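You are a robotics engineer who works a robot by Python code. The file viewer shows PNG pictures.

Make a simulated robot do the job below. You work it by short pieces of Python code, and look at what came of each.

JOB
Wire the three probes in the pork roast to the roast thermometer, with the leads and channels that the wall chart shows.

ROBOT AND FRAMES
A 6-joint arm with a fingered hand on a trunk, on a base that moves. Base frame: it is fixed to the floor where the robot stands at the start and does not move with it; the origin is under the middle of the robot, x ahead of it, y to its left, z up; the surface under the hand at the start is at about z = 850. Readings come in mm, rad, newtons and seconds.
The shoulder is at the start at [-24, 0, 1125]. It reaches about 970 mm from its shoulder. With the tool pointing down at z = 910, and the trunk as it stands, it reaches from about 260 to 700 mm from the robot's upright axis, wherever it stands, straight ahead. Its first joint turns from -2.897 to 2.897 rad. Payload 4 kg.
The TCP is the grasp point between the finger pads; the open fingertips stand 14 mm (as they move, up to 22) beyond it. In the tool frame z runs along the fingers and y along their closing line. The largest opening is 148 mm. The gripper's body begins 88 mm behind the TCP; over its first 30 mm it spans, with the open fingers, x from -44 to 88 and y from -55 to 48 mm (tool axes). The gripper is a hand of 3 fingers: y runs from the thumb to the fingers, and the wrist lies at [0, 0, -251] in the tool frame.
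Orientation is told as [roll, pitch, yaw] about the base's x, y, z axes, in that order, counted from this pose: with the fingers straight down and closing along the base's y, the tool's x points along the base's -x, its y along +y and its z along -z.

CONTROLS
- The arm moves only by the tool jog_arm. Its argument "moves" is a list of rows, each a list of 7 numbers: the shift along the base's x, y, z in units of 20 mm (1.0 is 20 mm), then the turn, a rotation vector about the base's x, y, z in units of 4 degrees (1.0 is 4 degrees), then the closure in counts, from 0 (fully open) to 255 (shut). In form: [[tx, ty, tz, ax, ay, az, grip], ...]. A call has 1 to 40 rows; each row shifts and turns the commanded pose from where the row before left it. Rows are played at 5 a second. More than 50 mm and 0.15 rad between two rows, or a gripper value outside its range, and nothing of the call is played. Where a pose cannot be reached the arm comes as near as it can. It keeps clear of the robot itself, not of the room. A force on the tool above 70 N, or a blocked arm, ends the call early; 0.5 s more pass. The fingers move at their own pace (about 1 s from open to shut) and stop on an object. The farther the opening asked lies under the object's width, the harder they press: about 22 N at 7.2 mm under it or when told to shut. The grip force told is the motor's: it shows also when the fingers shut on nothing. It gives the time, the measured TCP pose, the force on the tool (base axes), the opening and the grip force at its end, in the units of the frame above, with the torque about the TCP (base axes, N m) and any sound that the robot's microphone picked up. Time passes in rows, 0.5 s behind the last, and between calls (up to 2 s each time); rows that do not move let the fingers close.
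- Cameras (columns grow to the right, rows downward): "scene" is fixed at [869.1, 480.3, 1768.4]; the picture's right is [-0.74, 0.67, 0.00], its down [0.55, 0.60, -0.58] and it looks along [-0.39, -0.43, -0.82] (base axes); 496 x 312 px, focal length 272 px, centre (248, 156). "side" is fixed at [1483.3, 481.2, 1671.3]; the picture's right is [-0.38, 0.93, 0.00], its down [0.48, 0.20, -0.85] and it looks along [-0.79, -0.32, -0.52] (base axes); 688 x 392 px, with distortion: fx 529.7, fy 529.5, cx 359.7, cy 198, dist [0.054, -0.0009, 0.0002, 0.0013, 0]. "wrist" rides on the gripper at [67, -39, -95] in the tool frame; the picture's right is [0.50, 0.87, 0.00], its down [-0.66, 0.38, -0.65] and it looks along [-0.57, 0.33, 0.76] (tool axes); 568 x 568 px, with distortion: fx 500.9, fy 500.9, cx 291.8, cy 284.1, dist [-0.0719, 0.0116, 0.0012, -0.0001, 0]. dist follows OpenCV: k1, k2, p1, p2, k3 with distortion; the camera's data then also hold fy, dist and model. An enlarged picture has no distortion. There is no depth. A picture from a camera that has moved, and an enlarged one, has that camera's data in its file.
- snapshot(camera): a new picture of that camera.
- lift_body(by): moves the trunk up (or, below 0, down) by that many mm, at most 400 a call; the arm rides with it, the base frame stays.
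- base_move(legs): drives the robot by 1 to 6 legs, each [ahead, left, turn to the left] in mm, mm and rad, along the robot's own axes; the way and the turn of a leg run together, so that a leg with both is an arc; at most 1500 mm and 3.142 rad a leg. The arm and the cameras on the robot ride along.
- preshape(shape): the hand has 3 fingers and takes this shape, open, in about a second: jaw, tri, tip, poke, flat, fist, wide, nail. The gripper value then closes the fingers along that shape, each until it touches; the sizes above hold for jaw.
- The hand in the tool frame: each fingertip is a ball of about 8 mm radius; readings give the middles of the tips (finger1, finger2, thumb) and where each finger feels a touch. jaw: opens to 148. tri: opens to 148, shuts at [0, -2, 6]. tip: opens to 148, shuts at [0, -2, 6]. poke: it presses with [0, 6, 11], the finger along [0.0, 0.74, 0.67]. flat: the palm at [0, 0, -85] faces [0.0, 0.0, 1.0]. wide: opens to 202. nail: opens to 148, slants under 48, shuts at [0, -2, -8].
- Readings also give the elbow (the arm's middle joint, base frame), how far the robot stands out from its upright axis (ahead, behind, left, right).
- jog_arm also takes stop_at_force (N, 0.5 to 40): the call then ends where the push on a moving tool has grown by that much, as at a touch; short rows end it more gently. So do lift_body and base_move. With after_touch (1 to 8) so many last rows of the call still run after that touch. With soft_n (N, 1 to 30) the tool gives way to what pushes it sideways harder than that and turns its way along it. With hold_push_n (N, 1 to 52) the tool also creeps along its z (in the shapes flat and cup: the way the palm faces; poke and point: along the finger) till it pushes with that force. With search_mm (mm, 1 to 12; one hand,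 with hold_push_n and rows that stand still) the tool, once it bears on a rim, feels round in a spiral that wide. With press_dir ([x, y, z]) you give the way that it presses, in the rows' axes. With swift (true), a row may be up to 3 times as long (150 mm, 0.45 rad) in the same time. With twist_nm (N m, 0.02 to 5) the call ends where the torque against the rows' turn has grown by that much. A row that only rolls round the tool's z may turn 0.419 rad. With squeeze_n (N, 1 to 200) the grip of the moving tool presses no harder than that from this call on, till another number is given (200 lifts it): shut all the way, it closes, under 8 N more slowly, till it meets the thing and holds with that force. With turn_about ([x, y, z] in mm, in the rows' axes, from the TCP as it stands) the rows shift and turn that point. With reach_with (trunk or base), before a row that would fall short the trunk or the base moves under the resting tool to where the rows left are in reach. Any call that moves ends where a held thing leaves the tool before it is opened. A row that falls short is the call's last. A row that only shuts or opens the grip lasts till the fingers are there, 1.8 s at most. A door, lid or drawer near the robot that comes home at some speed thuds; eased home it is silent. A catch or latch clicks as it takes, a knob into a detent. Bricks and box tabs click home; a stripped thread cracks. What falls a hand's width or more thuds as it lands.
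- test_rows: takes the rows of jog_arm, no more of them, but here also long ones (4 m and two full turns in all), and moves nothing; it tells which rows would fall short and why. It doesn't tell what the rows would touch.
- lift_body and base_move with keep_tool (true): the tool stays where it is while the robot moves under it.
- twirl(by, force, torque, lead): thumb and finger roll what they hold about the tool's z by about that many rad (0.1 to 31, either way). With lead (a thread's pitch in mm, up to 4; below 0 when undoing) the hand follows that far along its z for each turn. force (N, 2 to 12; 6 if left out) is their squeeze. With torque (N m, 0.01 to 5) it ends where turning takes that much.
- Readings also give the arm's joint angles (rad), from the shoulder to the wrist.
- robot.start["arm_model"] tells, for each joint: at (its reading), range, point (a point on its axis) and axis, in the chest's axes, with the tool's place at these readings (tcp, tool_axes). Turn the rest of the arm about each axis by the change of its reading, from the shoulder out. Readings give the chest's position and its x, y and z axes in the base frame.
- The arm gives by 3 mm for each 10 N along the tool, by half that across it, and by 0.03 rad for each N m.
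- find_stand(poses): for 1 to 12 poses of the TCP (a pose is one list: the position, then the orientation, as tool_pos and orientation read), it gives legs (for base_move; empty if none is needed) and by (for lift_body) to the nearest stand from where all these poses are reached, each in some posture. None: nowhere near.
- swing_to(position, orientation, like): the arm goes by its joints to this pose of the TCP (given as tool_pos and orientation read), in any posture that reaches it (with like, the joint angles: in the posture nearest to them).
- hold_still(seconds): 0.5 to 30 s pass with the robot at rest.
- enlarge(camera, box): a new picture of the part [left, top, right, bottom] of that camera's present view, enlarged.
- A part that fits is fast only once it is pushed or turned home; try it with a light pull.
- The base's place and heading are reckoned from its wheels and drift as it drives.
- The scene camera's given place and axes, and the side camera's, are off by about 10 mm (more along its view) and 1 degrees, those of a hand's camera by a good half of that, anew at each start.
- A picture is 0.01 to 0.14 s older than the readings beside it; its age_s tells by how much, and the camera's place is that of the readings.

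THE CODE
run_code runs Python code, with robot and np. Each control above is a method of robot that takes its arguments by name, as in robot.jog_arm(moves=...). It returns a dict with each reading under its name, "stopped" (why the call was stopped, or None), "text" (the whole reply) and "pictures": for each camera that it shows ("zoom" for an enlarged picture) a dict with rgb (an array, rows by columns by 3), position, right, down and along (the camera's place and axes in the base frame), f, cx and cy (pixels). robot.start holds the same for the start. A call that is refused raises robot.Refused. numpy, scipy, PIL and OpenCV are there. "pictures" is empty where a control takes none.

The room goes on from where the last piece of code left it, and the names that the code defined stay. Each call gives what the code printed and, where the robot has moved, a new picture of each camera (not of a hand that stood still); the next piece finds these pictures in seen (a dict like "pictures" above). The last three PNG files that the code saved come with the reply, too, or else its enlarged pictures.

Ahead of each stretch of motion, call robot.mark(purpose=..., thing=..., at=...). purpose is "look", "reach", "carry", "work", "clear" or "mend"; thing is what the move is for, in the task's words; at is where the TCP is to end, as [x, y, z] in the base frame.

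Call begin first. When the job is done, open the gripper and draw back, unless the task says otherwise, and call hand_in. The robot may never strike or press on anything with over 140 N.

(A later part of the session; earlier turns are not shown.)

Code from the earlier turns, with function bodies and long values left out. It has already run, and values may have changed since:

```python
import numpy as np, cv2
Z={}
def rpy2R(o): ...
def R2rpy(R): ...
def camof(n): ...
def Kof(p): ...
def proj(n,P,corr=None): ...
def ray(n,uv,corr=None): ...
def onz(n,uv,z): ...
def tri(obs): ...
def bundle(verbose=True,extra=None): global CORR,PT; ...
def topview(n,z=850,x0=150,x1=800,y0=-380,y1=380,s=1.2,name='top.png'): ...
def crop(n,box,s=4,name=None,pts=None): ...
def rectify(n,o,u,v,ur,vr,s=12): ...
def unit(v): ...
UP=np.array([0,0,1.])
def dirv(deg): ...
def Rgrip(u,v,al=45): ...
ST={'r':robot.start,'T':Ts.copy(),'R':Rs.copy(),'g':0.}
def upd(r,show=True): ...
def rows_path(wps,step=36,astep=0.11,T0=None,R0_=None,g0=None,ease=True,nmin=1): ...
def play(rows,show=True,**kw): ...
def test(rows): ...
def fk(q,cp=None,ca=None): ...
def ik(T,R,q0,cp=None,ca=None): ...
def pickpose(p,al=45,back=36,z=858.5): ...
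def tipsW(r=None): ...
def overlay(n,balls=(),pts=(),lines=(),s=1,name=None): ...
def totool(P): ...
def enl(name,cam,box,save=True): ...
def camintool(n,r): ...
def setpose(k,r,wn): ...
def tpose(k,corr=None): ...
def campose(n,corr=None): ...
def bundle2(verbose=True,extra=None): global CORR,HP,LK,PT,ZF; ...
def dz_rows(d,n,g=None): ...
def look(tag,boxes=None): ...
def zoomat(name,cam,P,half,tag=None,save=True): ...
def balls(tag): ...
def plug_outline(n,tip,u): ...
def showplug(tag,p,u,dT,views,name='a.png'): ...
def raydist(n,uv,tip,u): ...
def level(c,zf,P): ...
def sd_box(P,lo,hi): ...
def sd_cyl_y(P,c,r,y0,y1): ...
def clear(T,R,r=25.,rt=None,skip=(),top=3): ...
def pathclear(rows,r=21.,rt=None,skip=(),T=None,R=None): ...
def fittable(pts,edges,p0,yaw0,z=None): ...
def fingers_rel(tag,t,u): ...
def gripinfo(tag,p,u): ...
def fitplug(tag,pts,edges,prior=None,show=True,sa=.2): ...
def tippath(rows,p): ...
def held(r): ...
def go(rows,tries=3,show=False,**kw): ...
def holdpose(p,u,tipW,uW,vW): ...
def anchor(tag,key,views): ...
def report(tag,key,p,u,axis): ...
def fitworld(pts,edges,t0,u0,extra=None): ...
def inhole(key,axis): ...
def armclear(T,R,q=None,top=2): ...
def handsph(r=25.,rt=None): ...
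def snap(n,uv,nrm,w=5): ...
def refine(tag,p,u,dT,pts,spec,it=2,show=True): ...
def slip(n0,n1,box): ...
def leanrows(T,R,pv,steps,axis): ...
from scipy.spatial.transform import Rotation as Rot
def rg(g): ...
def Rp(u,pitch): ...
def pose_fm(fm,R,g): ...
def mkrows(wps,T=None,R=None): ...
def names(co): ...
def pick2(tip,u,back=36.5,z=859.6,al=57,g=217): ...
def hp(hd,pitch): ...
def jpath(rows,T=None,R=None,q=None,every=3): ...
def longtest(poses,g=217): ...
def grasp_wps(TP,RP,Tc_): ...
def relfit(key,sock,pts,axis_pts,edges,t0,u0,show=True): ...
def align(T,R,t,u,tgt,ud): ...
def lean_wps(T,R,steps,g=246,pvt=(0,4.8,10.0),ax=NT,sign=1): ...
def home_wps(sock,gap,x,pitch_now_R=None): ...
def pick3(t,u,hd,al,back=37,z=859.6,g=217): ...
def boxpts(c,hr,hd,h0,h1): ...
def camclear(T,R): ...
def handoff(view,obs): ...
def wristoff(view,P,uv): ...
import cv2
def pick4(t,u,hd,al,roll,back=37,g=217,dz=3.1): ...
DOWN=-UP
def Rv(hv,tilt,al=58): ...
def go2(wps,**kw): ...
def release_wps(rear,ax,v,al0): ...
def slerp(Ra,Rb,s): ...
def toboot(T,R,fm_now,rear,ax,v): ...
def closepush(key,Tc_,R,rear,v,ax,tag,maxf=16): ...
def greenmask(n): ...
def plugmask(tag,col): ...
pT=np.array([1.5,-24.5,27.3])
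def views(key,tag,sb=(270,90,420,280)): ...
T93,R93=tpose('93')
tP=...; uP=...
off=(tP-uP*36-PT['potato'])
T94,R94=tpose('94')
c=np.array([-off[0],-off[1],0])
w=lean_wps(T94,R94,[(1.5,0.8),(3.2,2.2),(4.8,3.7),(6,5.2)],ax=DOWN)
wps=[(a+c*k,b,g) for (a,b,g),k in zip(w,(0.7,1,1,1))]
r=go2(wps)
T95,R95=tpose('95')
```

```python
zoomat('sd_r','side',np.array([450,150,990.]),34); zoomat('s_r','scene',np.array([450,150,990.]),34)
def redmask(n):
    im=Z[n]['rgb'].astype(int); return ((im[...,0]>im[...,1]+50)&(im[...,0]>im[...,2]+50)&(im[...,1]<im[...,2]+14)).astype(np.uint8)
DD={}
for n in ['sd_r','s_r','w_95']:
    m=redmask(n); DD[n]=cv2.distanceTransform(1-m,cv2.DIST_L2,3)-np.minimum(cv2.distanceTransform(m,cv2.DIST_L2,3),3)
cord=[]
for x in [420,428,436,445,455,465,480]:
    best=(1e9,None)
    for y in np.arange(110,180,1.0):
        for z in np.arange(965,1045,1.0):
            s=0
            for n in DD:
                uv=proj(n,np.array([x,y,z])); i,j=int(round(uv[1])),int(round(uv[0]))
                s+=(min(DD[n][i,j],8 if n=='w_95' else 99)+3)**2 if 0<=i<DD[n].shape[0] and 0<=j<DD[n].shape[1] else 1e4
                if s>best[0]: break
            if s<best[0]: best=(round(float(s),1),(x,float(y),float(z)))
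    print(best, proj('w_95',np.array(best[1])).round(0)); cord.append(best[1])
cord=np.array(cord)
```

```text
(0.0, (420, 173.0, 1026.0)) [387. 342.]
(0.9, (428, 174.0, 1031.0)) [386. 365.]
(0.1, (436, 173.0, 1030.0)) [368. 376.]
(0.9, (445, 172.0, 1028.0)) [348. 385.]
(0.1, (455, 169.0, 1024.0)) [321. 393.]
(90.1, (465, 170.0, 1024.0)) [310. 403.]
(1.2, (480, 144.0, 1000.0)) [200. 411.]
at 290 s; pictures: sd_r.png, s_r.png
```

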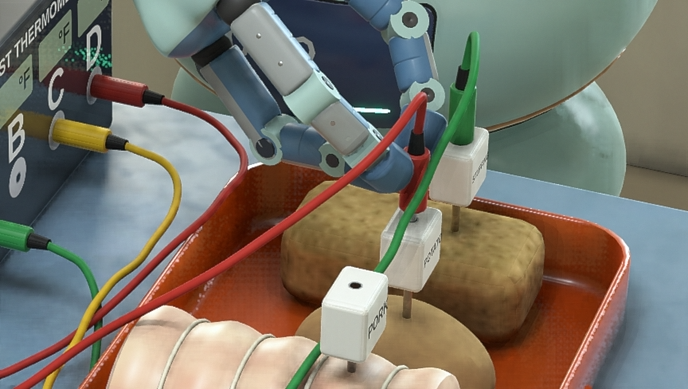

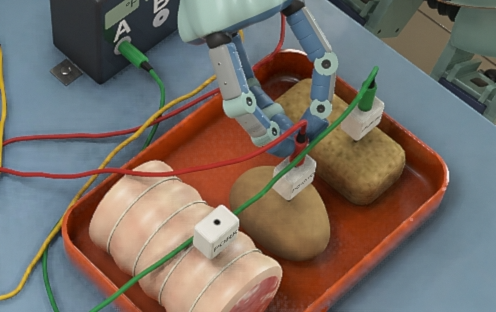

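```python
def poly(pts,n=60):
    pts=np.array(pts,float); s=np.r_[0,np.cumsum(np.linalg.norm(np.diff(pts,axis=0),axis=1))]; t=np.linspace(0,s[-1],n)
    return np.stack([np.interp(t,s,pts[:,k]) for k in range(3)],1)
C1=poly([(424,173,1029),(436,173,1030),(455,169,1024),(480,144,1000)]); C2=poly([(424,169,1024),(436,166,1022),(455,158,1012),(480,144,1000)])
CG=poly([(335,170,1005),(345,176,1013),(370,181,1008),(413,178,990),(440,175,979),(470,171,966)])
def cordclear(T,R,g,C):
    nm,Cc,Rr=handsph(rg(g),None); W=T+Cc@R.T
    d=np.linalg.norm(W[:,None]-C[None],axis=2)-Rr[:,None]-1.8; i=np.unravel_index(d.argmin(),d.shape); return round(float(d.min()),1),nm[i[0]]
b=balls('95'); fm=(b[0][0]+b[1][0])/2; dW=wristoff('w_95',PT['potato'],(234.5,178)); print(dW)
rear=PT['potato']+[0.2,0,34.6]; print(fm+dW-rear)
print('now',cordclear(T95+dW,R95,240,C1),cordclear(T95+dW,R95,240,C2),cordclear(T95+dW,R95,240,CG))
for hv in [-102,-112,-122]:
    wps=toboot(T95+dW,R95,fm+dW,rear,DOWN,dirv(hv))
    q,e=ik(wps[-1][0],wps[-1][1],np.array(r['joint angles']))
    print(hv,q.round(2),[(cordclear(*w,C1),cordclear(*w,C2),cordclear(*w,CG)) for w in wps[1::2]],clear(wps[-1][0],wps[-1][1],r=17,top=2))
```

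```text
[-0.44019031  0.16413827 -0.4290966 ]
[-2.81970135 -7.74340322 -4.21741949]
now (15.6, 'f2mid') (3.9, 'f2dist') (1.9, 'f1dist')
-102 [-0.01  0.24  0.    2.14  1.04  0.77 -2.18] [((12.5, 'f2dist'), (1.2, 'f2dist'), (3.6, 'f1dist')), ((2.5, 'f2dist'), (-5.7, 'f2dist'), (3.2, 'f1dist'))] [(24.5, 'probe_potato', 'tdist'), (52.8, 'probe_pork', 'f2dist')]
-112 [-0.04  0.19  0.    2.23  1.18  0.65 -2.15] [((14.7, 'f2dist'), (3.5, 'f2dist'), (2.4, 'f1dist')), ((7.4, 'f2dist'), (-1.6, 'f2dist'), (1.6, 'f1dist'))] [(24.1, 'probe_potato', 'tdist'), (55.2, 'probe_pork', 'f2dist')]
-122 [-0.08  0.14  0.    2.31  1.35  0.52 -2.14] [((16.7, 'f2dist'), (5.8, 'f2dist'), (1.1, 'f1dist')), ((11.9, 'f2dist'), (2.5, 'f2dist'), (0.6, 'f1dist'))] [(23.5, 'probe_potato', 'tdist'), (58.0, 'probe_pork', 'f2dist')]
at 290 s; pictures: none, as the robot has not moved
```

```python
vP=dirv(-118); fm0=rear+dirv(-102)*7.6+[0,0,-4.5]
ST['T'],ST['R']=T95+dW+np.array([0.7,0,0]),R95
wps=toboot(ST['T'],R95,fm0,rear,DOWN,vP)
print(np.round(mkrows(wps),2))
robot.mark(purpose='work',thing='red lead plug into the potato probe',at=[float(x) for x in wps[-1][0]])
rows=mkrows(wps)
if max(np.linalg.norm(w[3:6]) for w in rows)*4>8.4:
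    w2=[wps[0]]
    for a,b in zip(wps[:-1],wps[1:]):
        if Rot.from_matrix(b[1]@a[1].T).magnitude()>0.14: w2.append(((a[0]+b[0])/2,slerp(a[1],b[1],0.5),b[2]))
        w2.append(b)
    wps=w2
r=go2(wps)
look('96'); T96,R96=tpose('96'); print(T96,wps[-1][0],[b[0].round(1) for b in balls('96')])
views('potato','96')
```

```text
[[-6.00e-02 -2.30e-01 -0.00e+00 -5.10e-01  2.50e-01 -6.10e-01  2.30e+02]
 [-6.00e-02  4.00e-02  2.80e-01 -1.02e+00  5.10e-01 -1.22e+00  2.23e+02]
 [-3.00e-02  1.20e-01  3.10e-01 -1.12e+00  5.60e-01 -1.35e+00  2.23e+02]
 [-0.00e+00  1.10e-01  2.00e-01 -7.50e-01  3.70e-01 -9.00e-01  2.23e+02]]
291.9 None [408.6, 157.8, 1003.5] [-0.1, 0.4, 0.0] 19.0 0.0 [[14.8, 8.1, 6.0], [-15.0, 9.5, 5.3], [-0.4, -17.9, 6.3]] None None
[ 408.19481554  157.5408689  1003.4615186 ] [ 407.94468252  158.26952233 1005.01441503] [array([ 399.9,  173.4, 1003.8]), array([ 426.5,  159.9, 1005. ]), array([403.6, 148.3, 987.5])]
[array([237.8, 153.6]), array([341.7, 256. ]), array([246.1, 184.1])]
at 292 s; pictures: scene, wrist, side, c1.png, c2.png, c3.png
```

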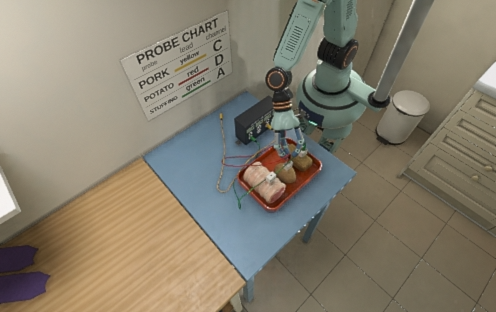

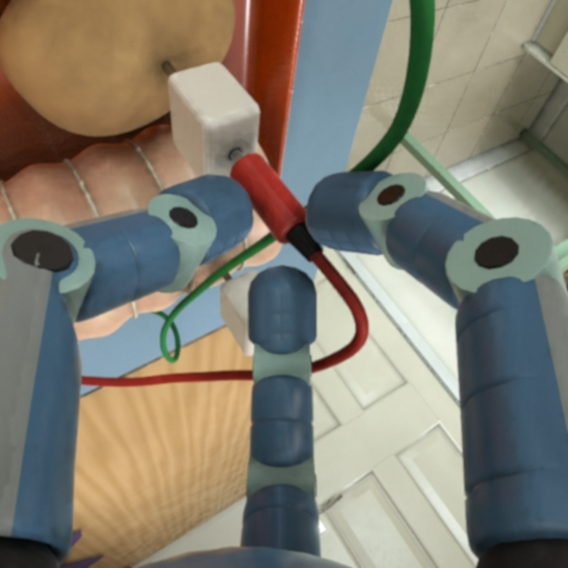

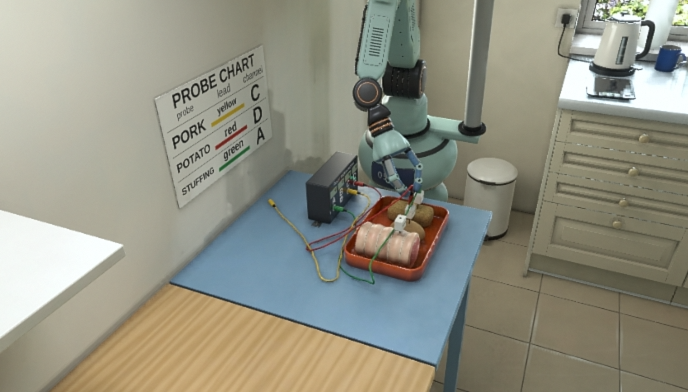

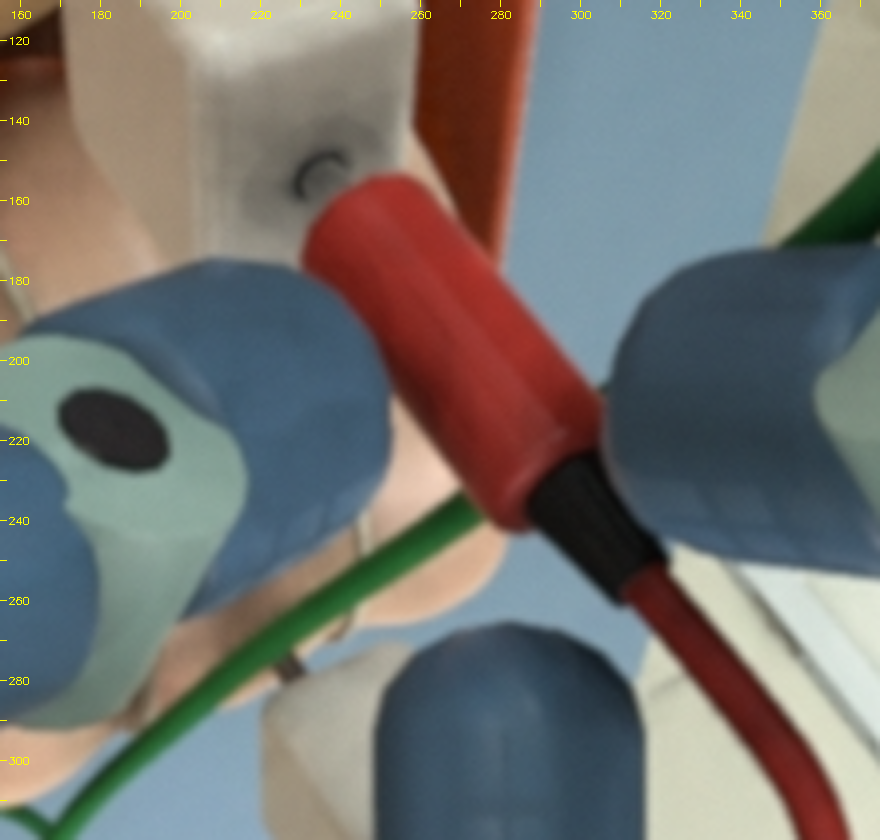

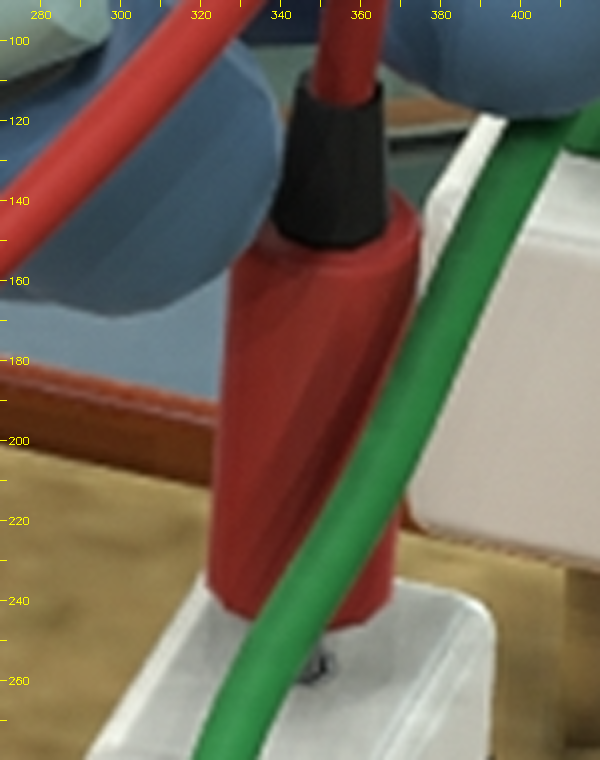

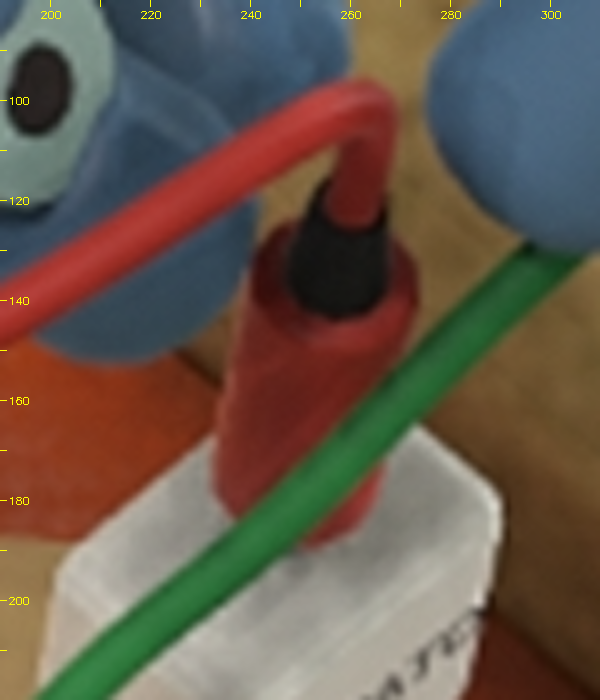

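```python
tP,uP=relfit('potato',{'w_96':(235.3,155),'sd_96':(343,256.2),'s_96':(247.3,185)},
 [('w_96',(315.5,255.5),52,0.7),('w_96',(295,229.5),42,0.5),('s_96',(256.8,135.5),42,0.6),('sd_96',(351.5,145.5),42,0.6)],
 [('w_96',(236,156),1)],
 [('sd_96',(321.5,233),6),('sd_96',(327,162),6),('sd_96',(375,152),6),('sd_96',(368,235),6),('s_96',(240,136),6),('s_96',(232.3,173),6),('s_96',(273.5,141),6),('s_96',(266,176),6),
  ('w_96',(262,157),5.9),('w_96',(303,207),5.9),('w_96',(255,210),5.9),('w_96',(278,239),5.9)],PT['potato']+[0,0,-8],DOWN)
rear=tP-uP*42; print('rear',rear-PT['potato'])
dW=wristoff('w_96',PT['potato'],(235.3,155)); Tc_=T96+dW; print(dW)
a_,h_,l_=(Tc_-rear)@UP,(Tc_-rear)@vP,(Tc_-rear)@np.cross(vP,UP); print('a,h,lat',a_,h_,l_)
assert abs(a_-10)<3 and abs(h_-12.8)<3 and abs(l_)<3
robot.mark(purpose='work',thing='red lead plug into the potato probe',at=[float(x) for x in PT['potato']+UP*36+vP*14.6])
r=closepush('potato',Tc_,R96,rear,vP,DOWN,'97')
look('98'); views('potato','98',(270,110,420,300))
```

```text
off {'w_96': array([-2.5,  1.4]), 'sd_96': array([1.3, 0.2]), 's_96': array([1.2, 0.9])} 
tip-sock [-0.24 -0.24 -7.67] u [-0.033 -0.032 -0.999] yaw -136.1 pitch -87.4 res [-0.05  0.02 -0.08  0.07  0.04  0.15 -0.1   0.14  0.    0.    0.06 -0.03
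 -0.03 -0.06 -0.07 -0.06 -0.09  0.05  0.18 -0.14 -0.08  0.23  0.11 -0.09
 -0.22]
rear [ 1.14110195  1.09331827 34.28270055]
[-0.35777749  0.85110335  0.10607692]
a,h,lat 9.370479944191743 13.649582498685234 0.47019304135599016
293.5 None [408.6, 157.8, 1003.8] [-0.1, -0.6, 1.8] 0.1 9.7 [[7.9, 4.6, 5.8], [-6.6, 3.7, 6.2], [-0.2, -5.9, 5.6]] [[3.7, 4.2, 12.4], [-3.2, 4.1, 10.8], None] None
sep 14.5
295.3 None [407.6, 155.7, 995.0] [-1.5, -0.1, 15.5] [[7.6, 5.7, 5.5], [-7.2, 5.3, 5.8], [0.0, -4.6, 4.7]] [[4.4, 6.3, 12.9], [-4.1, 6.3, 13.3], None] HEARD snap
[array([256.9, 166.9]), array([341.7, 256. ]), array([246.1, 184.1])]
at 295 s; pictures: scene, wrist, side, c1.png, c2.png, c3.png
```

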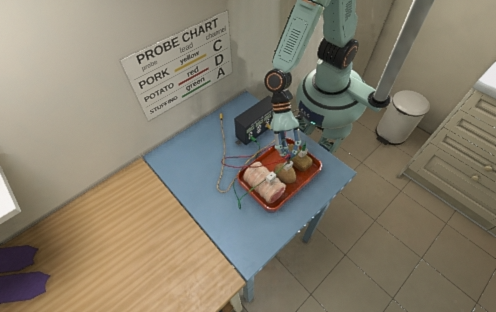

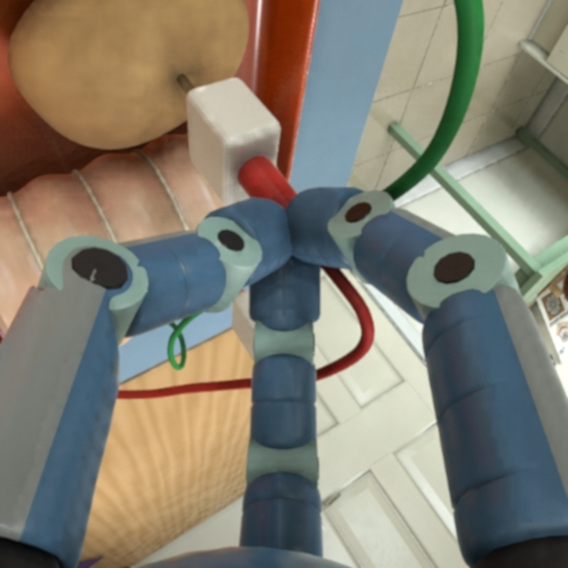

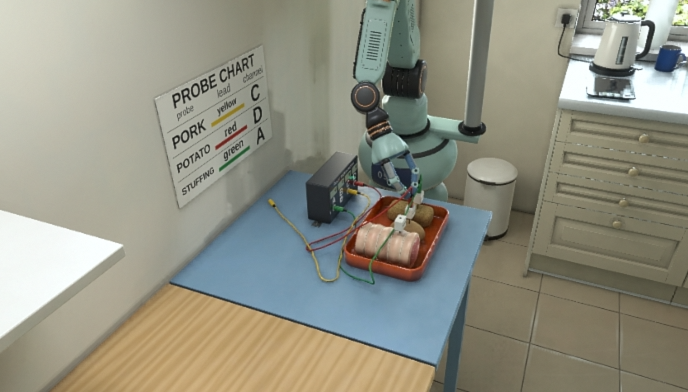

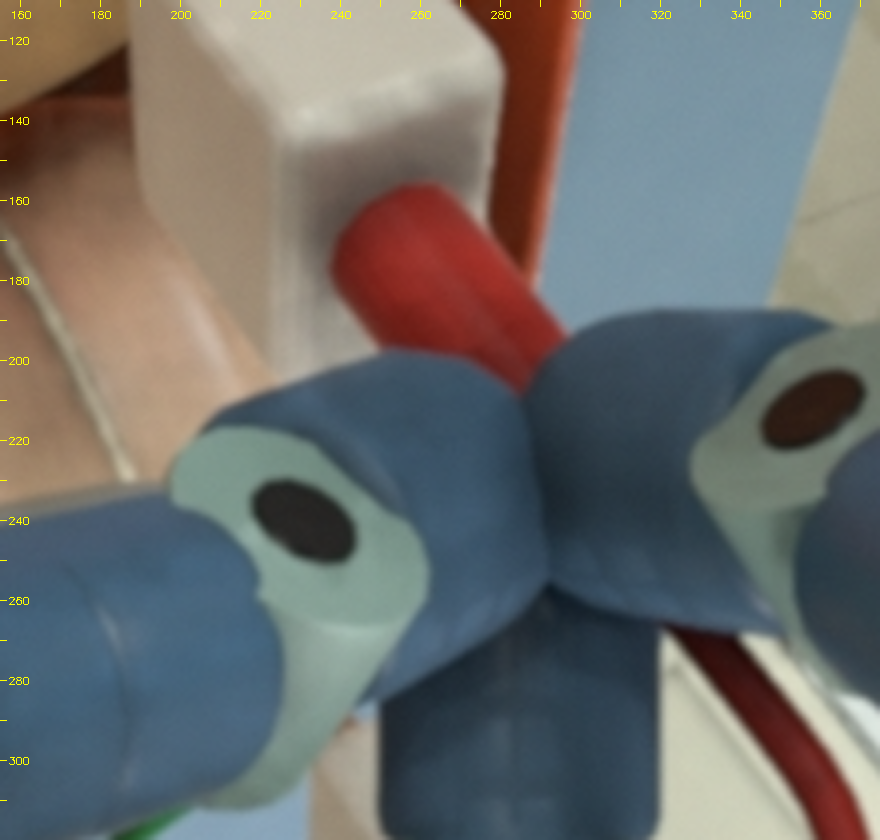

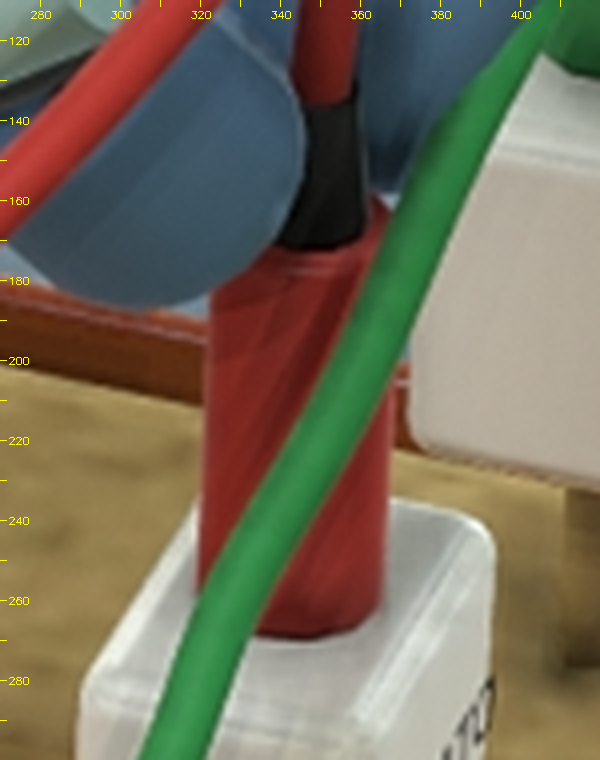

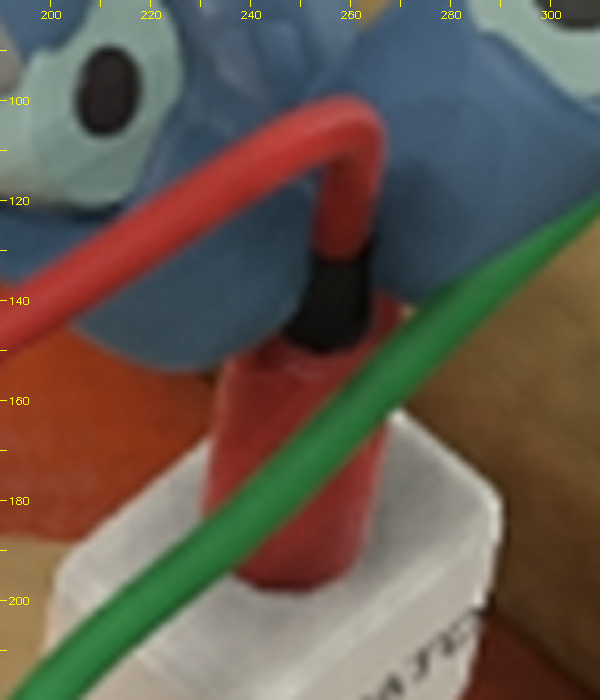

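```python
Pm=np.array([398,-248,856.5])
zoomat('sd_Y','side',Pm,20); zoomat('s_Y','scene',Pm,18)
for n in ['sd_Y','s_Y']: print(n,proj(n,PT['Y1t']).round(1),proj(n,PT['Y1j']).round(1))
enl('sd_all','side',[255,170,435,300])
for hv in [95,105,115,125]:
    R_=Rv(hv,90,60); T_=PT['pork']+[0,0,-6]-R_@pT
    q,e=ik(T_,R_,np.array([-0.7,0.7,0,1.7,-0.9,1.5,2.3])); print(hv,T_.round(0),q.round(2),round(e,1),clear(T_,R_,r=12,rt=7.5,top=2),[cordclear(T_,R_,240,C) for C in (C1,C2,CG)])
```

```text
sd_Y [329.6 142.1] [352.3 232.4]
s_Y [260.4 119.1] [238.8 189.4]
95 [ 504.  185. 1014.] [-0.67  0.91  0.    1.13 -0.88  1.74  2.38] 0.0 [(11.4, 'probe_pork', 'tdist'), (50.6, 'pork', 'tmid')] [(16.8, 'f2dist'), (27.7, 'f2dist'), (41.2, 'tdist')]
105 [ 502.  185. 1014.] [-0.7   0.82  0.    1.33 -0.97  1.59  2.38] 0.0 [(11.4, 'probe_pork', 'tdist'), (51.2, 'pork', 'tmid')] [(13.2, 'f2dist'), (24.4, 'f2dist'), (39.6, 'tdist')]
115 [ 500.  184. 1014.] [-0.73  0.73  0.    1.51 -1.07  1.45  2.39] 0.0 [(11.3, 'probe_pork', 'tdist'), (52.3, 'pork', 'tmid')] [(10.8, 'f2mid'), (21.4, 'f2dist'), (37.6, 'tdist')]
125 [ 499.  183. 1014.] [-0.74  0.65  0.    1.68 -1.19  1.32  2.42] 0.0 [(10.8, 'probe_pork', 'tdist'), (54.0, 'pork', 'tmid')] [(9.1, 'f2mid'), (19.3, 'f2dist'), (35.2, 'tdist')]
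at 295 s; pictures: sd_Y.png, s_Y.png, sd_all.png
```

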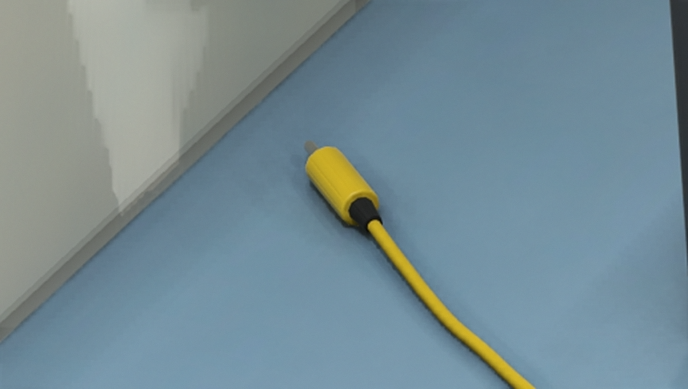

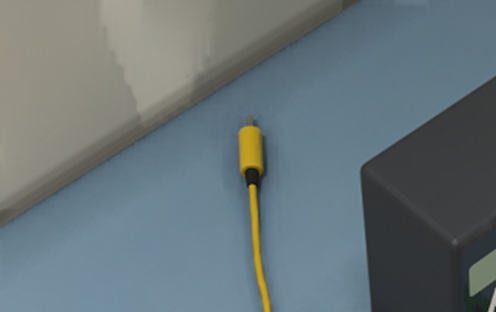

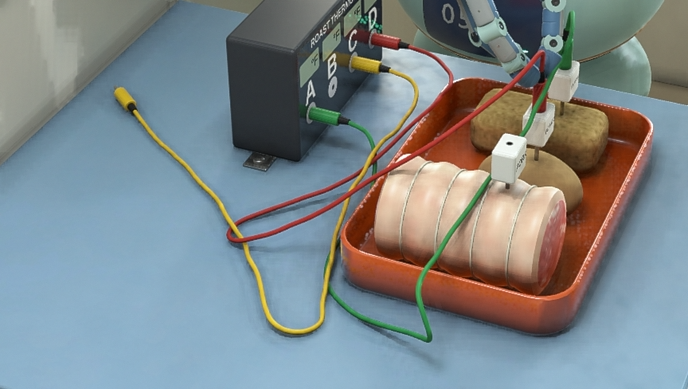

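```python
tY1=tri([('sd_Y',(308,142)),('s_Y',(250,114))]); jY1=tri([('sd_Y',(374,224)),('s_Y',(252,184))]); print(tY1,jY1,np.linalg.norm(tY1-jY1))
tY1[2]=jY1[2]=ZF; uY1=unit(tY1-jY1); hY1=np.degrees(np.arctan2(uY1[1],uY1[0])); print(hY1)
for sk,al in [(0,57),(-4,57),(-4,59)]:
    T_,R_,_=pick4(tY1,uY1,hY1+sk,al,0,back=37.3)
    print(sk,al,T_.round(1),clear(T_-[0,0,3],R_,r=19,top=3),camclear(T_-[0,0,3],R_),armclear(T_-[0,0,3],R_,np.array([0.3,0.7,0,1.7,-0.5,1,-0.6])))
```

```text
[ 376.13129738 -273.02362083  856.19030506] [ 407.35613871 -232.36999471  855.90250426] 51.26198262485514
-127.52679475869402
0 57 [ 396.  -247.2  869.8] [(24.0, 'wall', 'tmid'), (28.7, 'therm', 'palm'), (87.4, 'tab', 'f1mid')] 50.885713198456635 ([(29.8, 'therm'), (75.6, 'wall')], np.float64(0.0))
-4 57 [ 395.7 -247.   869.8] [(25.1, 'wall', 'tmid'), (31.2, 'therm', 'palm'), (85.7, 'tab', 'f1mid')] 46.84084693185184 ([(34.4, 'therm'), (72.2, 'wall')], np.float64(0.0))
-4 59 [ 395.5 -247.2  869.6] [(23.3, 'wall', 'tmid'), (33.5, 'therm', 'palm'), (87.1, 'tab', 'f1mid')] 50.22789419649493 ([(37.1, 'therm'), (68.6, 'wall')], np.float64(0.0))
at 295 s; pictures: none, as the robot has not moved
```

```python
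TY1,RY1,_=pick4(tY1,uY1,hY1,57,0,back=37.3)
T98,R98=tpose('98')
Te=PT['potato']+UP*28.8+vP*14.6-dW*0.5
Ts=Te+UP*7.0+vP*1.0
wpsA=[(Ts+vP*14+UP*6,R98,224),(Ts+vP*45+UP*28,R98,220),(np.array([410,20,1052.]),Rv(-122,50),217),(np.array([448,-130,1030.]),Rv(-126,22),217),(np.array([425,-222,975.]),Rv(-127,6,57),217),(TY1+[4,1,52],RY1,217),(TY1+[0,0,17],RY1,217)]
rowsA=[list((Te+UP*4-Te)/20)+[0,0,0,255],list((Ts-Te-UP*4)/20)+[0,0,0,234]]+rows_path(wpsA,step=27,astep=0.11,T0=Ts,R0_=R98,g0=234)
rowsA=[[float(x) for x in w] for w in rowsA]
ST['T'],ST['R']=Te,R98
print(len(rowsA)); o=jpath(rowsA,every=2)
print([min(cordclear(a[0],a[1],224,C)[0] for a in o[2:]) for C in (C1,C2,CG)])
txt=robot.test_rows(moves=rowsA+[[0,0,-1.0,0,0,0,217]])['text'].split('\n')[0]; print(txt)
```

```text
24
0 [407. 156. 993.] [-0.05  0.19  2.3   1.36  0.57 -2.24] 0.0 [(13.4, 'probe_potato', 'tdist'), (51.4, 'probe_pork', 'f2dist')] ([(136.3, 'probe_potato')], np.float64(0.0))
2 [402. 147. 999.] [-0.03  0.17  2.31  1.32  0.59 -2.22] 0.0 [(23.7, 'probe_potato', 'tdist'), (59.2, 'probe_stuff', 'tdist')] ([(146.7, 'probe_potato')], np.float64(0.0))
4 [ 385.  115. 1024.] [ 0.07  0.07  2.34  1.2   0.66 -2.16] 0.0 [(65.7, 'probe_potato', 'f1dist'), (77.5, 'probe_stuff', 'tdist')] ([(150.9, 'therm')], np.float64(0.0))
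6 [ 395.   69. 1043.] [ 0.1   0.03  2.22  0.76  0.69 -1.73] 0.0 [(96.6, 'therm', 'tmid'), (102.5, 'probe_potato', 'f1dist')] ([(173.7, 'therm')], np.float64(0.0))
8 [ 410.   19. 1052.] [ 0.12  0.07  2.08  0.43  0.78 -1.43] 0.0 [(82.6, 'therm', 'tdist'), (125.0, 'pork', 'f2dist')] ([(187.0, 'therm')], np.float64(0.0))
10 [ 426.  -31. 1049.] [ 0.15  0.15  1.95  0.21  0.87 -1.27] 0.0 [(62.8, 'therm', 'tdist'), (140.4, 'pork', 'f2dist')] ([(179.8, 'wall')], np.float64(0.0))
12 [ 441.  -82. 1041.] [ 0.18  0.25  1.81  0.02  0.96 -1.15] 0.0 [(58.6, 'therm', 'tdist'), (159.7, 'pork', 'f1dist')] ([(165.8, 'wall')], np.float64(0.0))
14 [ 448. -130. 1030.] [ 0.2   0.34  1.71 -0.15  1.04 -1.06] 0.0 [(48.8, 'therm', 'f1dist'), (122.6, 'wall', 'tmid')] ([(149.1, 'wall')], np.float64(0.0))
16 [ 441. -179. 1010.] [ 0.23  0.42  1.67 -0.3   1.07 -1.  ] 0.0 [(40.0, 'therm', 'f1dist'), (80.1, 'wall', 'tmid')] ([(116.7, 'wall')], np.float64(0.0))
18 [ 427. -219.  979.] [ 0.25  0.51  1.67 -0.44  1.07 -0.92] 0.0 [(41.9, 'therm', 'f1mid'), (46.5, 'wall', 'tmid')] ([(91.9, 'wall')], np.float64(0.0))
20 [ 405. -243.  938.] [ 0.27  0.58  1.71 -0.56  1.02 -0.82] 0.0 [(26.8, 'wall', 'tmid'), (47.0, 'therm', 'f1prox')] ([(77.0, 'wall')], np.float64(0.0))
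22 [ 396. -247.  896.] [ 0.27  0.66  1.73 -0.62  0.96 -0.74] 0.0 [(24.1, 'wall', 'tmid'), (32.8, 'therm', 'palm')] ([(44.1, 'therm')], np.float64(0.0))
23 [ 396. -247.  887.] [ 0.27  0.68  1.73 -0.63  0.94 -0.73] 0.0 [(24.0, 'wall', 'tmid'), (29.9, 'therm', 'palm')] ([(38.6, 'therm')], np.float64(0.0))
[23.0, 14.3, 5.3]
every row is in reach
at 295 s; pictures: scene, wrist, side
```

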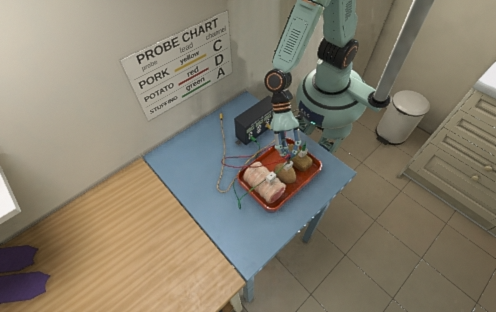

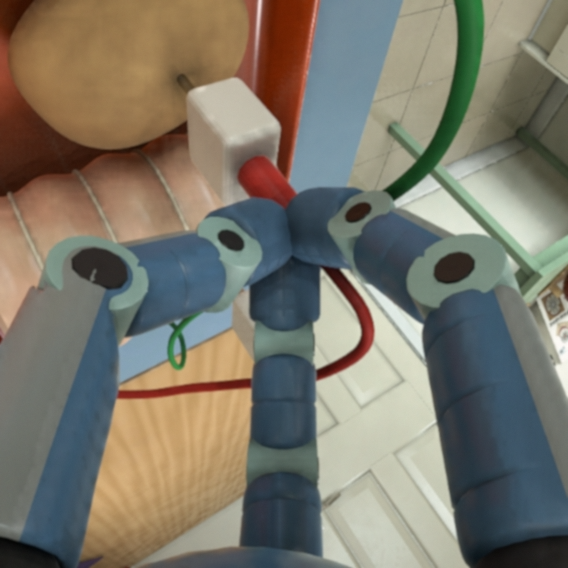

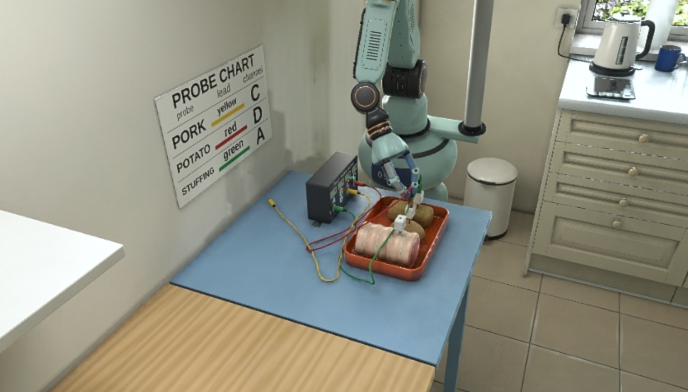

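```python
robot.mark(purpose='reach',thing='yellow lead plug',at=[float(x) for x in TY1+[0,0,17]])
r=go(rowsA)
look('99'); T99,R99=tpose('99'); print(T99,TY1+[0,0,17])
print(proj('w_99',tY1),proj('w_99',jY1))
crop('w_99',(230,130,410,300),4,'c1.png')
zoomat('sd_r','side',np.array([420,160,975.]),34)
```

```text
t 300.6 pos [395.9, -247.7, 888.1] F [0.2, 1.3, 0.6] grip 0.0 21.5 [[15.8, 9.5, 5.8], [-15.6, 9.3, 6.0], [-0.2, -18.7, 6.0]] touch None 
[ 395.79803773 -248.29864027  887.73977308] [ 395.98929547 -247.16921787  886.79625643]
[258.34991078 162.42176923] [376.43245117 266.59066885]
at 301 s; pictures: scene, wrist, side, c1.png, sd_r.png
```

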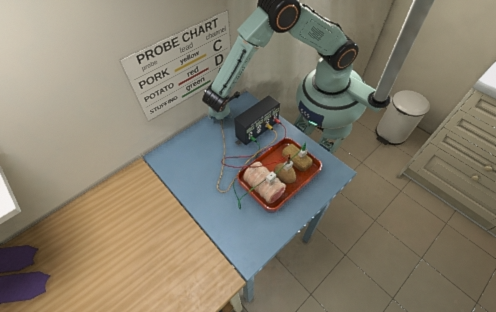

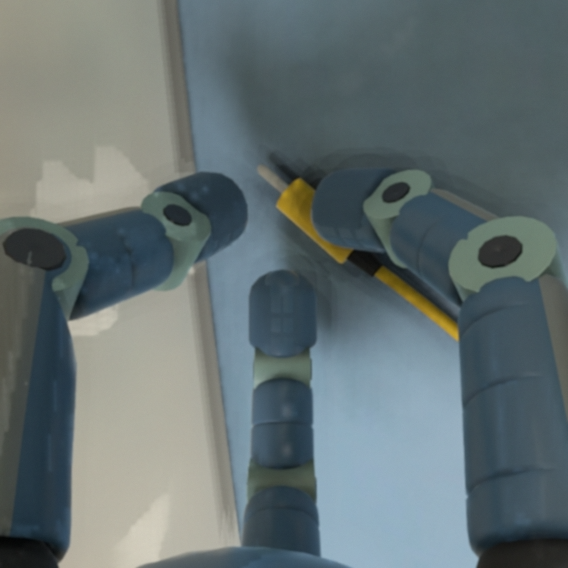

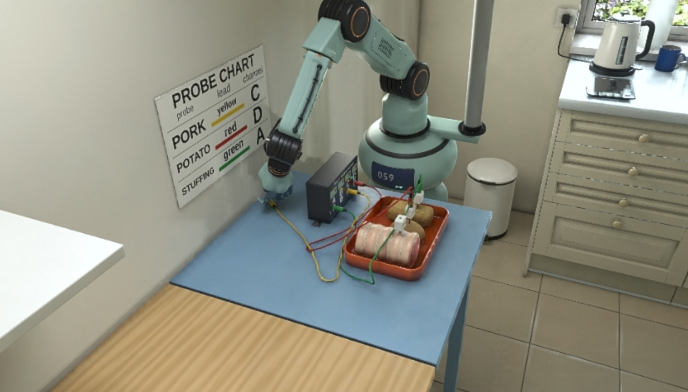

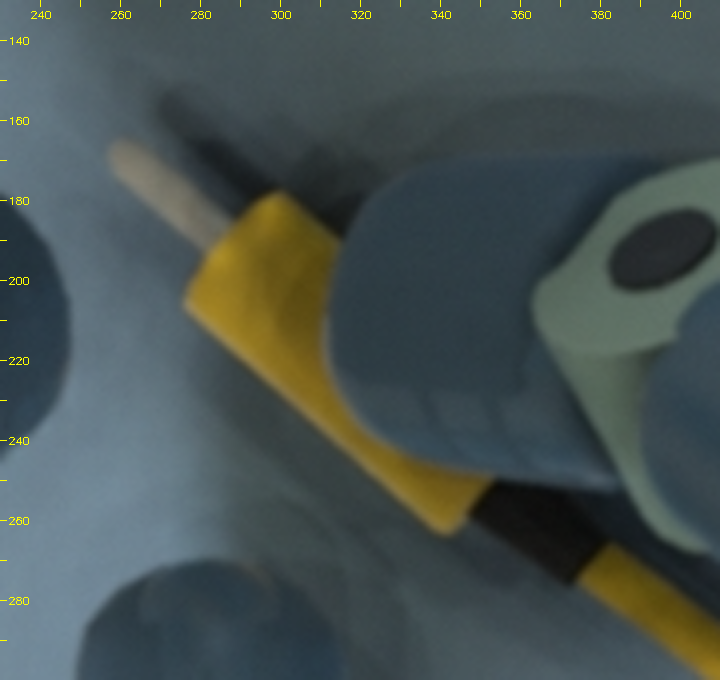

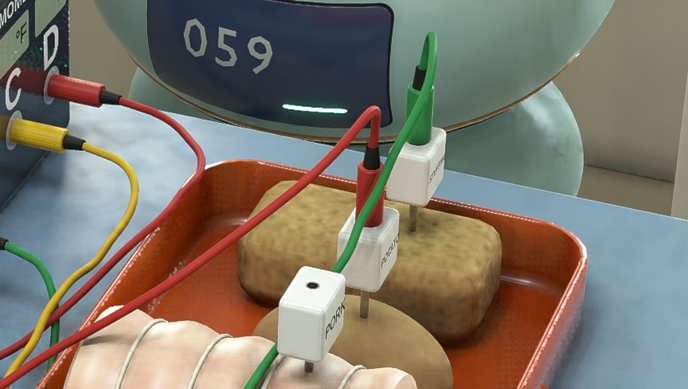

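```python
d=handoff('w_99',[(tY1,(257.5,166)),(jY1,(378.3,271))])
Tc_=T99+d-[0,0,0.3]; ST['T'],ST['R']=Tc_,R99
h0=(Tc_-TY1)[2]; TP_,RP_=TY1,RY1
wps=[(TP_+[0,0,h0*0.5],RP_,217),(TP_+[0,0,h0*0.13],RP_,217),(TP_+[0,0,-0.1],RP_,217),(TP_+[0,0,-0.9],RP_,226),(TP_+[0,0,-1.9],RP_,235),(TP_+[0,0,-2.7],RP_,245),(TP_+[0,0,-2.7],RP_,246)]
robot.mark(purpose='reach',thing='yellow lead plug',at=[float(x) for x in TP_+[0,0,-2.7]])
r=go2(wps,squeeze_n=10)
look('100'); print(tpose('100')[0],[b[0].round(1) for b in balls('100')])
crop('w_100',(195,150,365,310),4,'c1.png')
# plan the carry
T100,R100=tpose('100')
pT=np.array([0.3,-24.5,27.8]); RPk=Rv(105,90,58.5); TPk=PT['pork']+[0,0,8.5]-RPk@pT
wpsB=[(T100+[25,10,52],Rv(-130,5,57),246),(np.array([490,-185,975.]),Rv(-145,18),246),(np.array([565,-90,1020.]),Rv(-175,38),246),(np.array([590,30,1052.]),Rv(150,58),246),(np.array([565,135,1068.]),Rv(120,77),246),(np.array([520,182,1058.]),Rv(107,88),246),(TPk+[2,2,11],RPk,246),(TPk,RPk,246)]
rowsB=rows_path(wpsB,step=20,astep=0.08,T0=T100+[0,0,14],R0_=R100,g0=246)
print(len(rowsB)); o=jpath(rowsB,T=T100+[0,0,14],R=R100,every=3)
print([min(cordclear(a[0],a[1],240,C)[0] for a in o) for C in (C1,C2,CG)])
```

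```text
hand offset [-1.27 -0.19] [ 1.6  0.4 -1.3 -0.5]
307.3 None [397.2, -245.1, 868.7] [-0.3, -0.3, 0.0] 15.2 10.0 [[9.8, 2.5, 2.6], [-9.8, 3.1, 3.3], [-0.7, -8.2, 1.8]] [[5.1, 3.6, 9.8], [-5.8, 5.4, 9.7], None] None
[ 397.35427089 -246.0267834   868.1156714 ] [array([ 390. , -239.5,  864.6]), array([ 405.6, -251.4,  863.6]), array([ 393.1, -252.7,  871.1])]
40
0 [ 401. -245.  888.] [ 0.27  0.67  1.72 -0.61  0.95 -0.73] 0.0 [(25.9, 'wall', 'tmid'), (29.8, 'therm', 'palm')] ([(40.8, 'therm')], np.float64(0.0))
3 [ 430. -232.  929.] [ 0.28  0.61  1.63 -0.44  1.02 -0.84] 0.0 [(35.3, 'wall', 'tmid'), (40.5, 'therm', 'f1prox')] ([(75.9, 'wall')], np.float64(0.0))
6 [ 471. -202.  962.] [ 0.27  0.6   1.5  -0.25  1.11 -0.82] 0.0 [(51.0, 'therm', 'f1mid'), (63.1, 'wall', 'tmid')] ([(86.4, 'wall')], np.float64(0.0))
9 [ 507. -169.  985.] [ 0.25  0.58  1.42 -0.11  1.13 -0.71] 0.0 [(81.6, 'therm', 'f1dist'), (91.3, 'wall', 'palm')] ([(100.8, 'wall')], np.float64(0.0))
12 [ 539. -134. 1003.] [ 0.22  0.56  1.4  -0.02  1.08 -0.53] 0.0 [(95.5, 'therm', 'tmid'), (120.2, 'wall', 'palm')] ([(120.2, 'wall')], np.float64(0.0))
15 [ 562.  -97. 1018.] [ 0.18  0.51  1.44  0.05  0.98 -0.33] 0.0 [(112.5, 'therm', 'tmid'), (151.1, 'wall', 'f2mid')] ([(147.0, 'wall')], np.float64(0.0))
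18 [ 575.  -58. 1030.] [ 0.09  0.44  1.53 -0.01  0.84 -0.01] 0.0 [(123.1, 'therm', 'tmid'), (140.5, 'pork', 'tdist')] ([(198.8, 'wall')], np.float64(0.0))
21 [ 585.  -18. 1041.] [-0.02  0.4   1.6  -0.18  0.73  0.42] 0.0 [(118.8, 'pork', 'tdist'), (141.4, 'therm', 'tmid')] ([(211.4, 'therm')], np.float64(0.0))
24 [ 590.   23. 1051.] [-0.15  0.38  1.64 -0.44  0.69  0.93] 0.0 [(108.0, 'pork', 'tdist'), (127.8, 'probe_pork', 'tmid')] ([(190.4, 'probe_pork')], np.float64(0.0))
27 [ 587.   63. 1059.] [-0.3   0.4   1.62 -0.73  0.81  1.44] 0.0 [(91.5, 'probe_pork', 'tmid'), (109.4, 'pork', 'tdist')] ([(166.7, 'probe_pork')], np.float64(0.0))
30 [ 577.  103. 1066.] [-0.44  0.47  1.55 -0.88  1.03  1.8 ] 0.0 [(71.2, 'probe_pork', 'tmid'), (111.4, 'pork', 'tdist')] ([(156.7, 'probe_pork')], np.float64(0.0))
33 [ 561.  142. 1068.] [-0.56  0.58  1.42 -0.94  1.28  2.05] 0.0 [(63.4, 'probe_pork', 'tmid'), (107.5, 'pork', 'tdist')] ([(153.4, 'probe_pork')], np.float64(0.0))
36 [ 523.  180. 1059.] [-0.68  0.72  1.31 -0.95  1.55  2.25] 0.0 [(47.1, 'probe_pork', 'tdist'), (89.8, 'pork', 'tmid')] ([(155.8, 'probe_pork')], np.float64(0.0))
39 [ 504.  185. 1029.] [-0.7   0.78  1.33 -0.95  1.59  2.36] 0.0 [(17.3, 'probe_pork', 'tdist'), (58.6, 'pork', 'tmid')] ([(135.3, 'probe_pork')], np.float64(0.0))
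[22.4, 33.8, 51.8]
at 308 s; pictures: scene, wrist, side, c1.png
```

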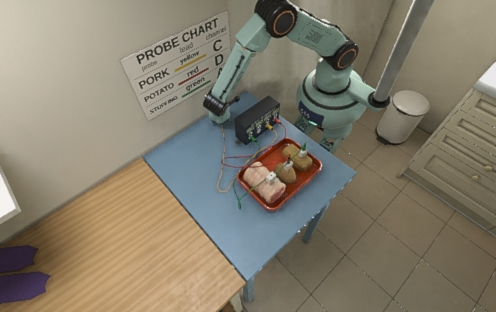

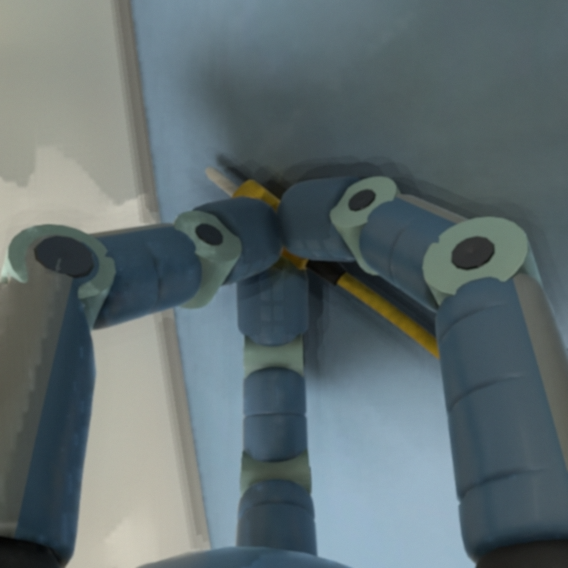

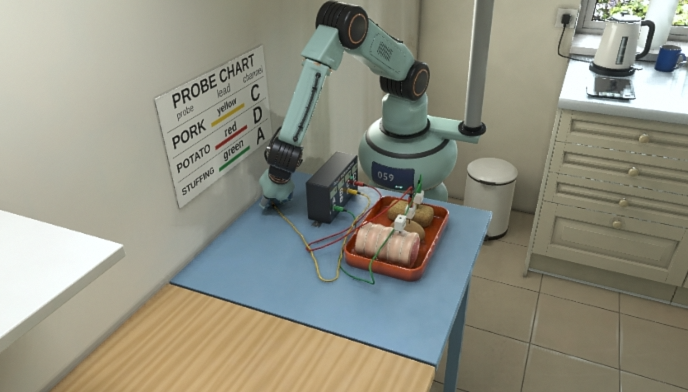

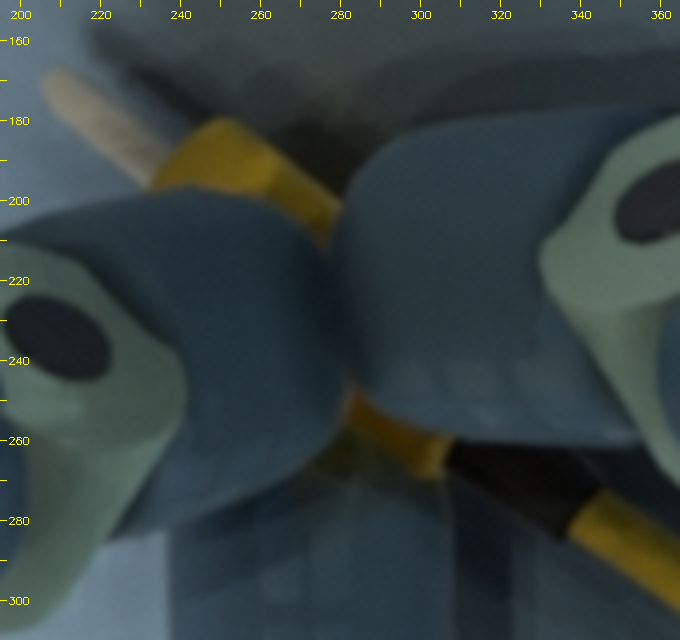

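```python
ST['T'],ST['R']=T100,R100; ST['g']=246.0
robot.mark(purpose='carry',thing='yellow lead plug to the pork probe',at=[float(x) for x in TPk])
r=go2([(T100+[0,0,5],R100,246),(T100+[1.5,1,14],R100,246)])
look('101'); crop('w_101',(195,150,365,310),4,'c1.png')
a,b=plugmask('100','yellow'),plugmask('101','yellow'); print(a,b)
ok=r.get('touch') and r['touch'][0] and r['touch'][1] and r['gripper_width']>13.5 and abs(a[1]-b[1])<3 and abs(a[2]-b[2])<2.5
if ok:
    T101,R101=tpose('101'); ST['T'],ST['R']=T101,R101
    rows=rows_path(wpsB[:3]+[(np.array([588,25,1040.]),Rv(150,58),246)],step=20,astep=0.08); assert all(w[6]==246 for w in rows) and len(rows)<=40
    r=go(rows)
    look('102')
    enl('sd_102','side',[235,130,455,320])
    crop('w_102',(195,150,365,310),4,'c2.png')
```

```text
308.4 None [399.5, -245.4, 883.4] [0.6, 0.6, 0.2] 15.1 9.9 [[9.8, 2.5, 2.6], [-9.8, 3.1, 3.3], [-0.7, -8.2, 1.8]] [[5.8, 3.6, 10.3], [-5.4, 5.6, 9.5], None] None
(467, np.float64(255.21413276231263), np.float64(192.0963597430407)) (375, np.float64(254.64), np.float64(192.25066666666666))
t 314.2 pos [588.3, 25.9, 1039.8] F [-0.9, 0.7, 0.1] grip 9.8 15.1 [[9.8, 2.5, 2.6], [-9.8, 3.1, 3.3], [-0.7, -8.2, 1.8]] touch [[5.7, 4.4, 10.0], [-6.1, 4.8, 10.1], None]
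at 314 s; pictures: scene, wrist, side, c1.png, sd_102.png, c2.png
```

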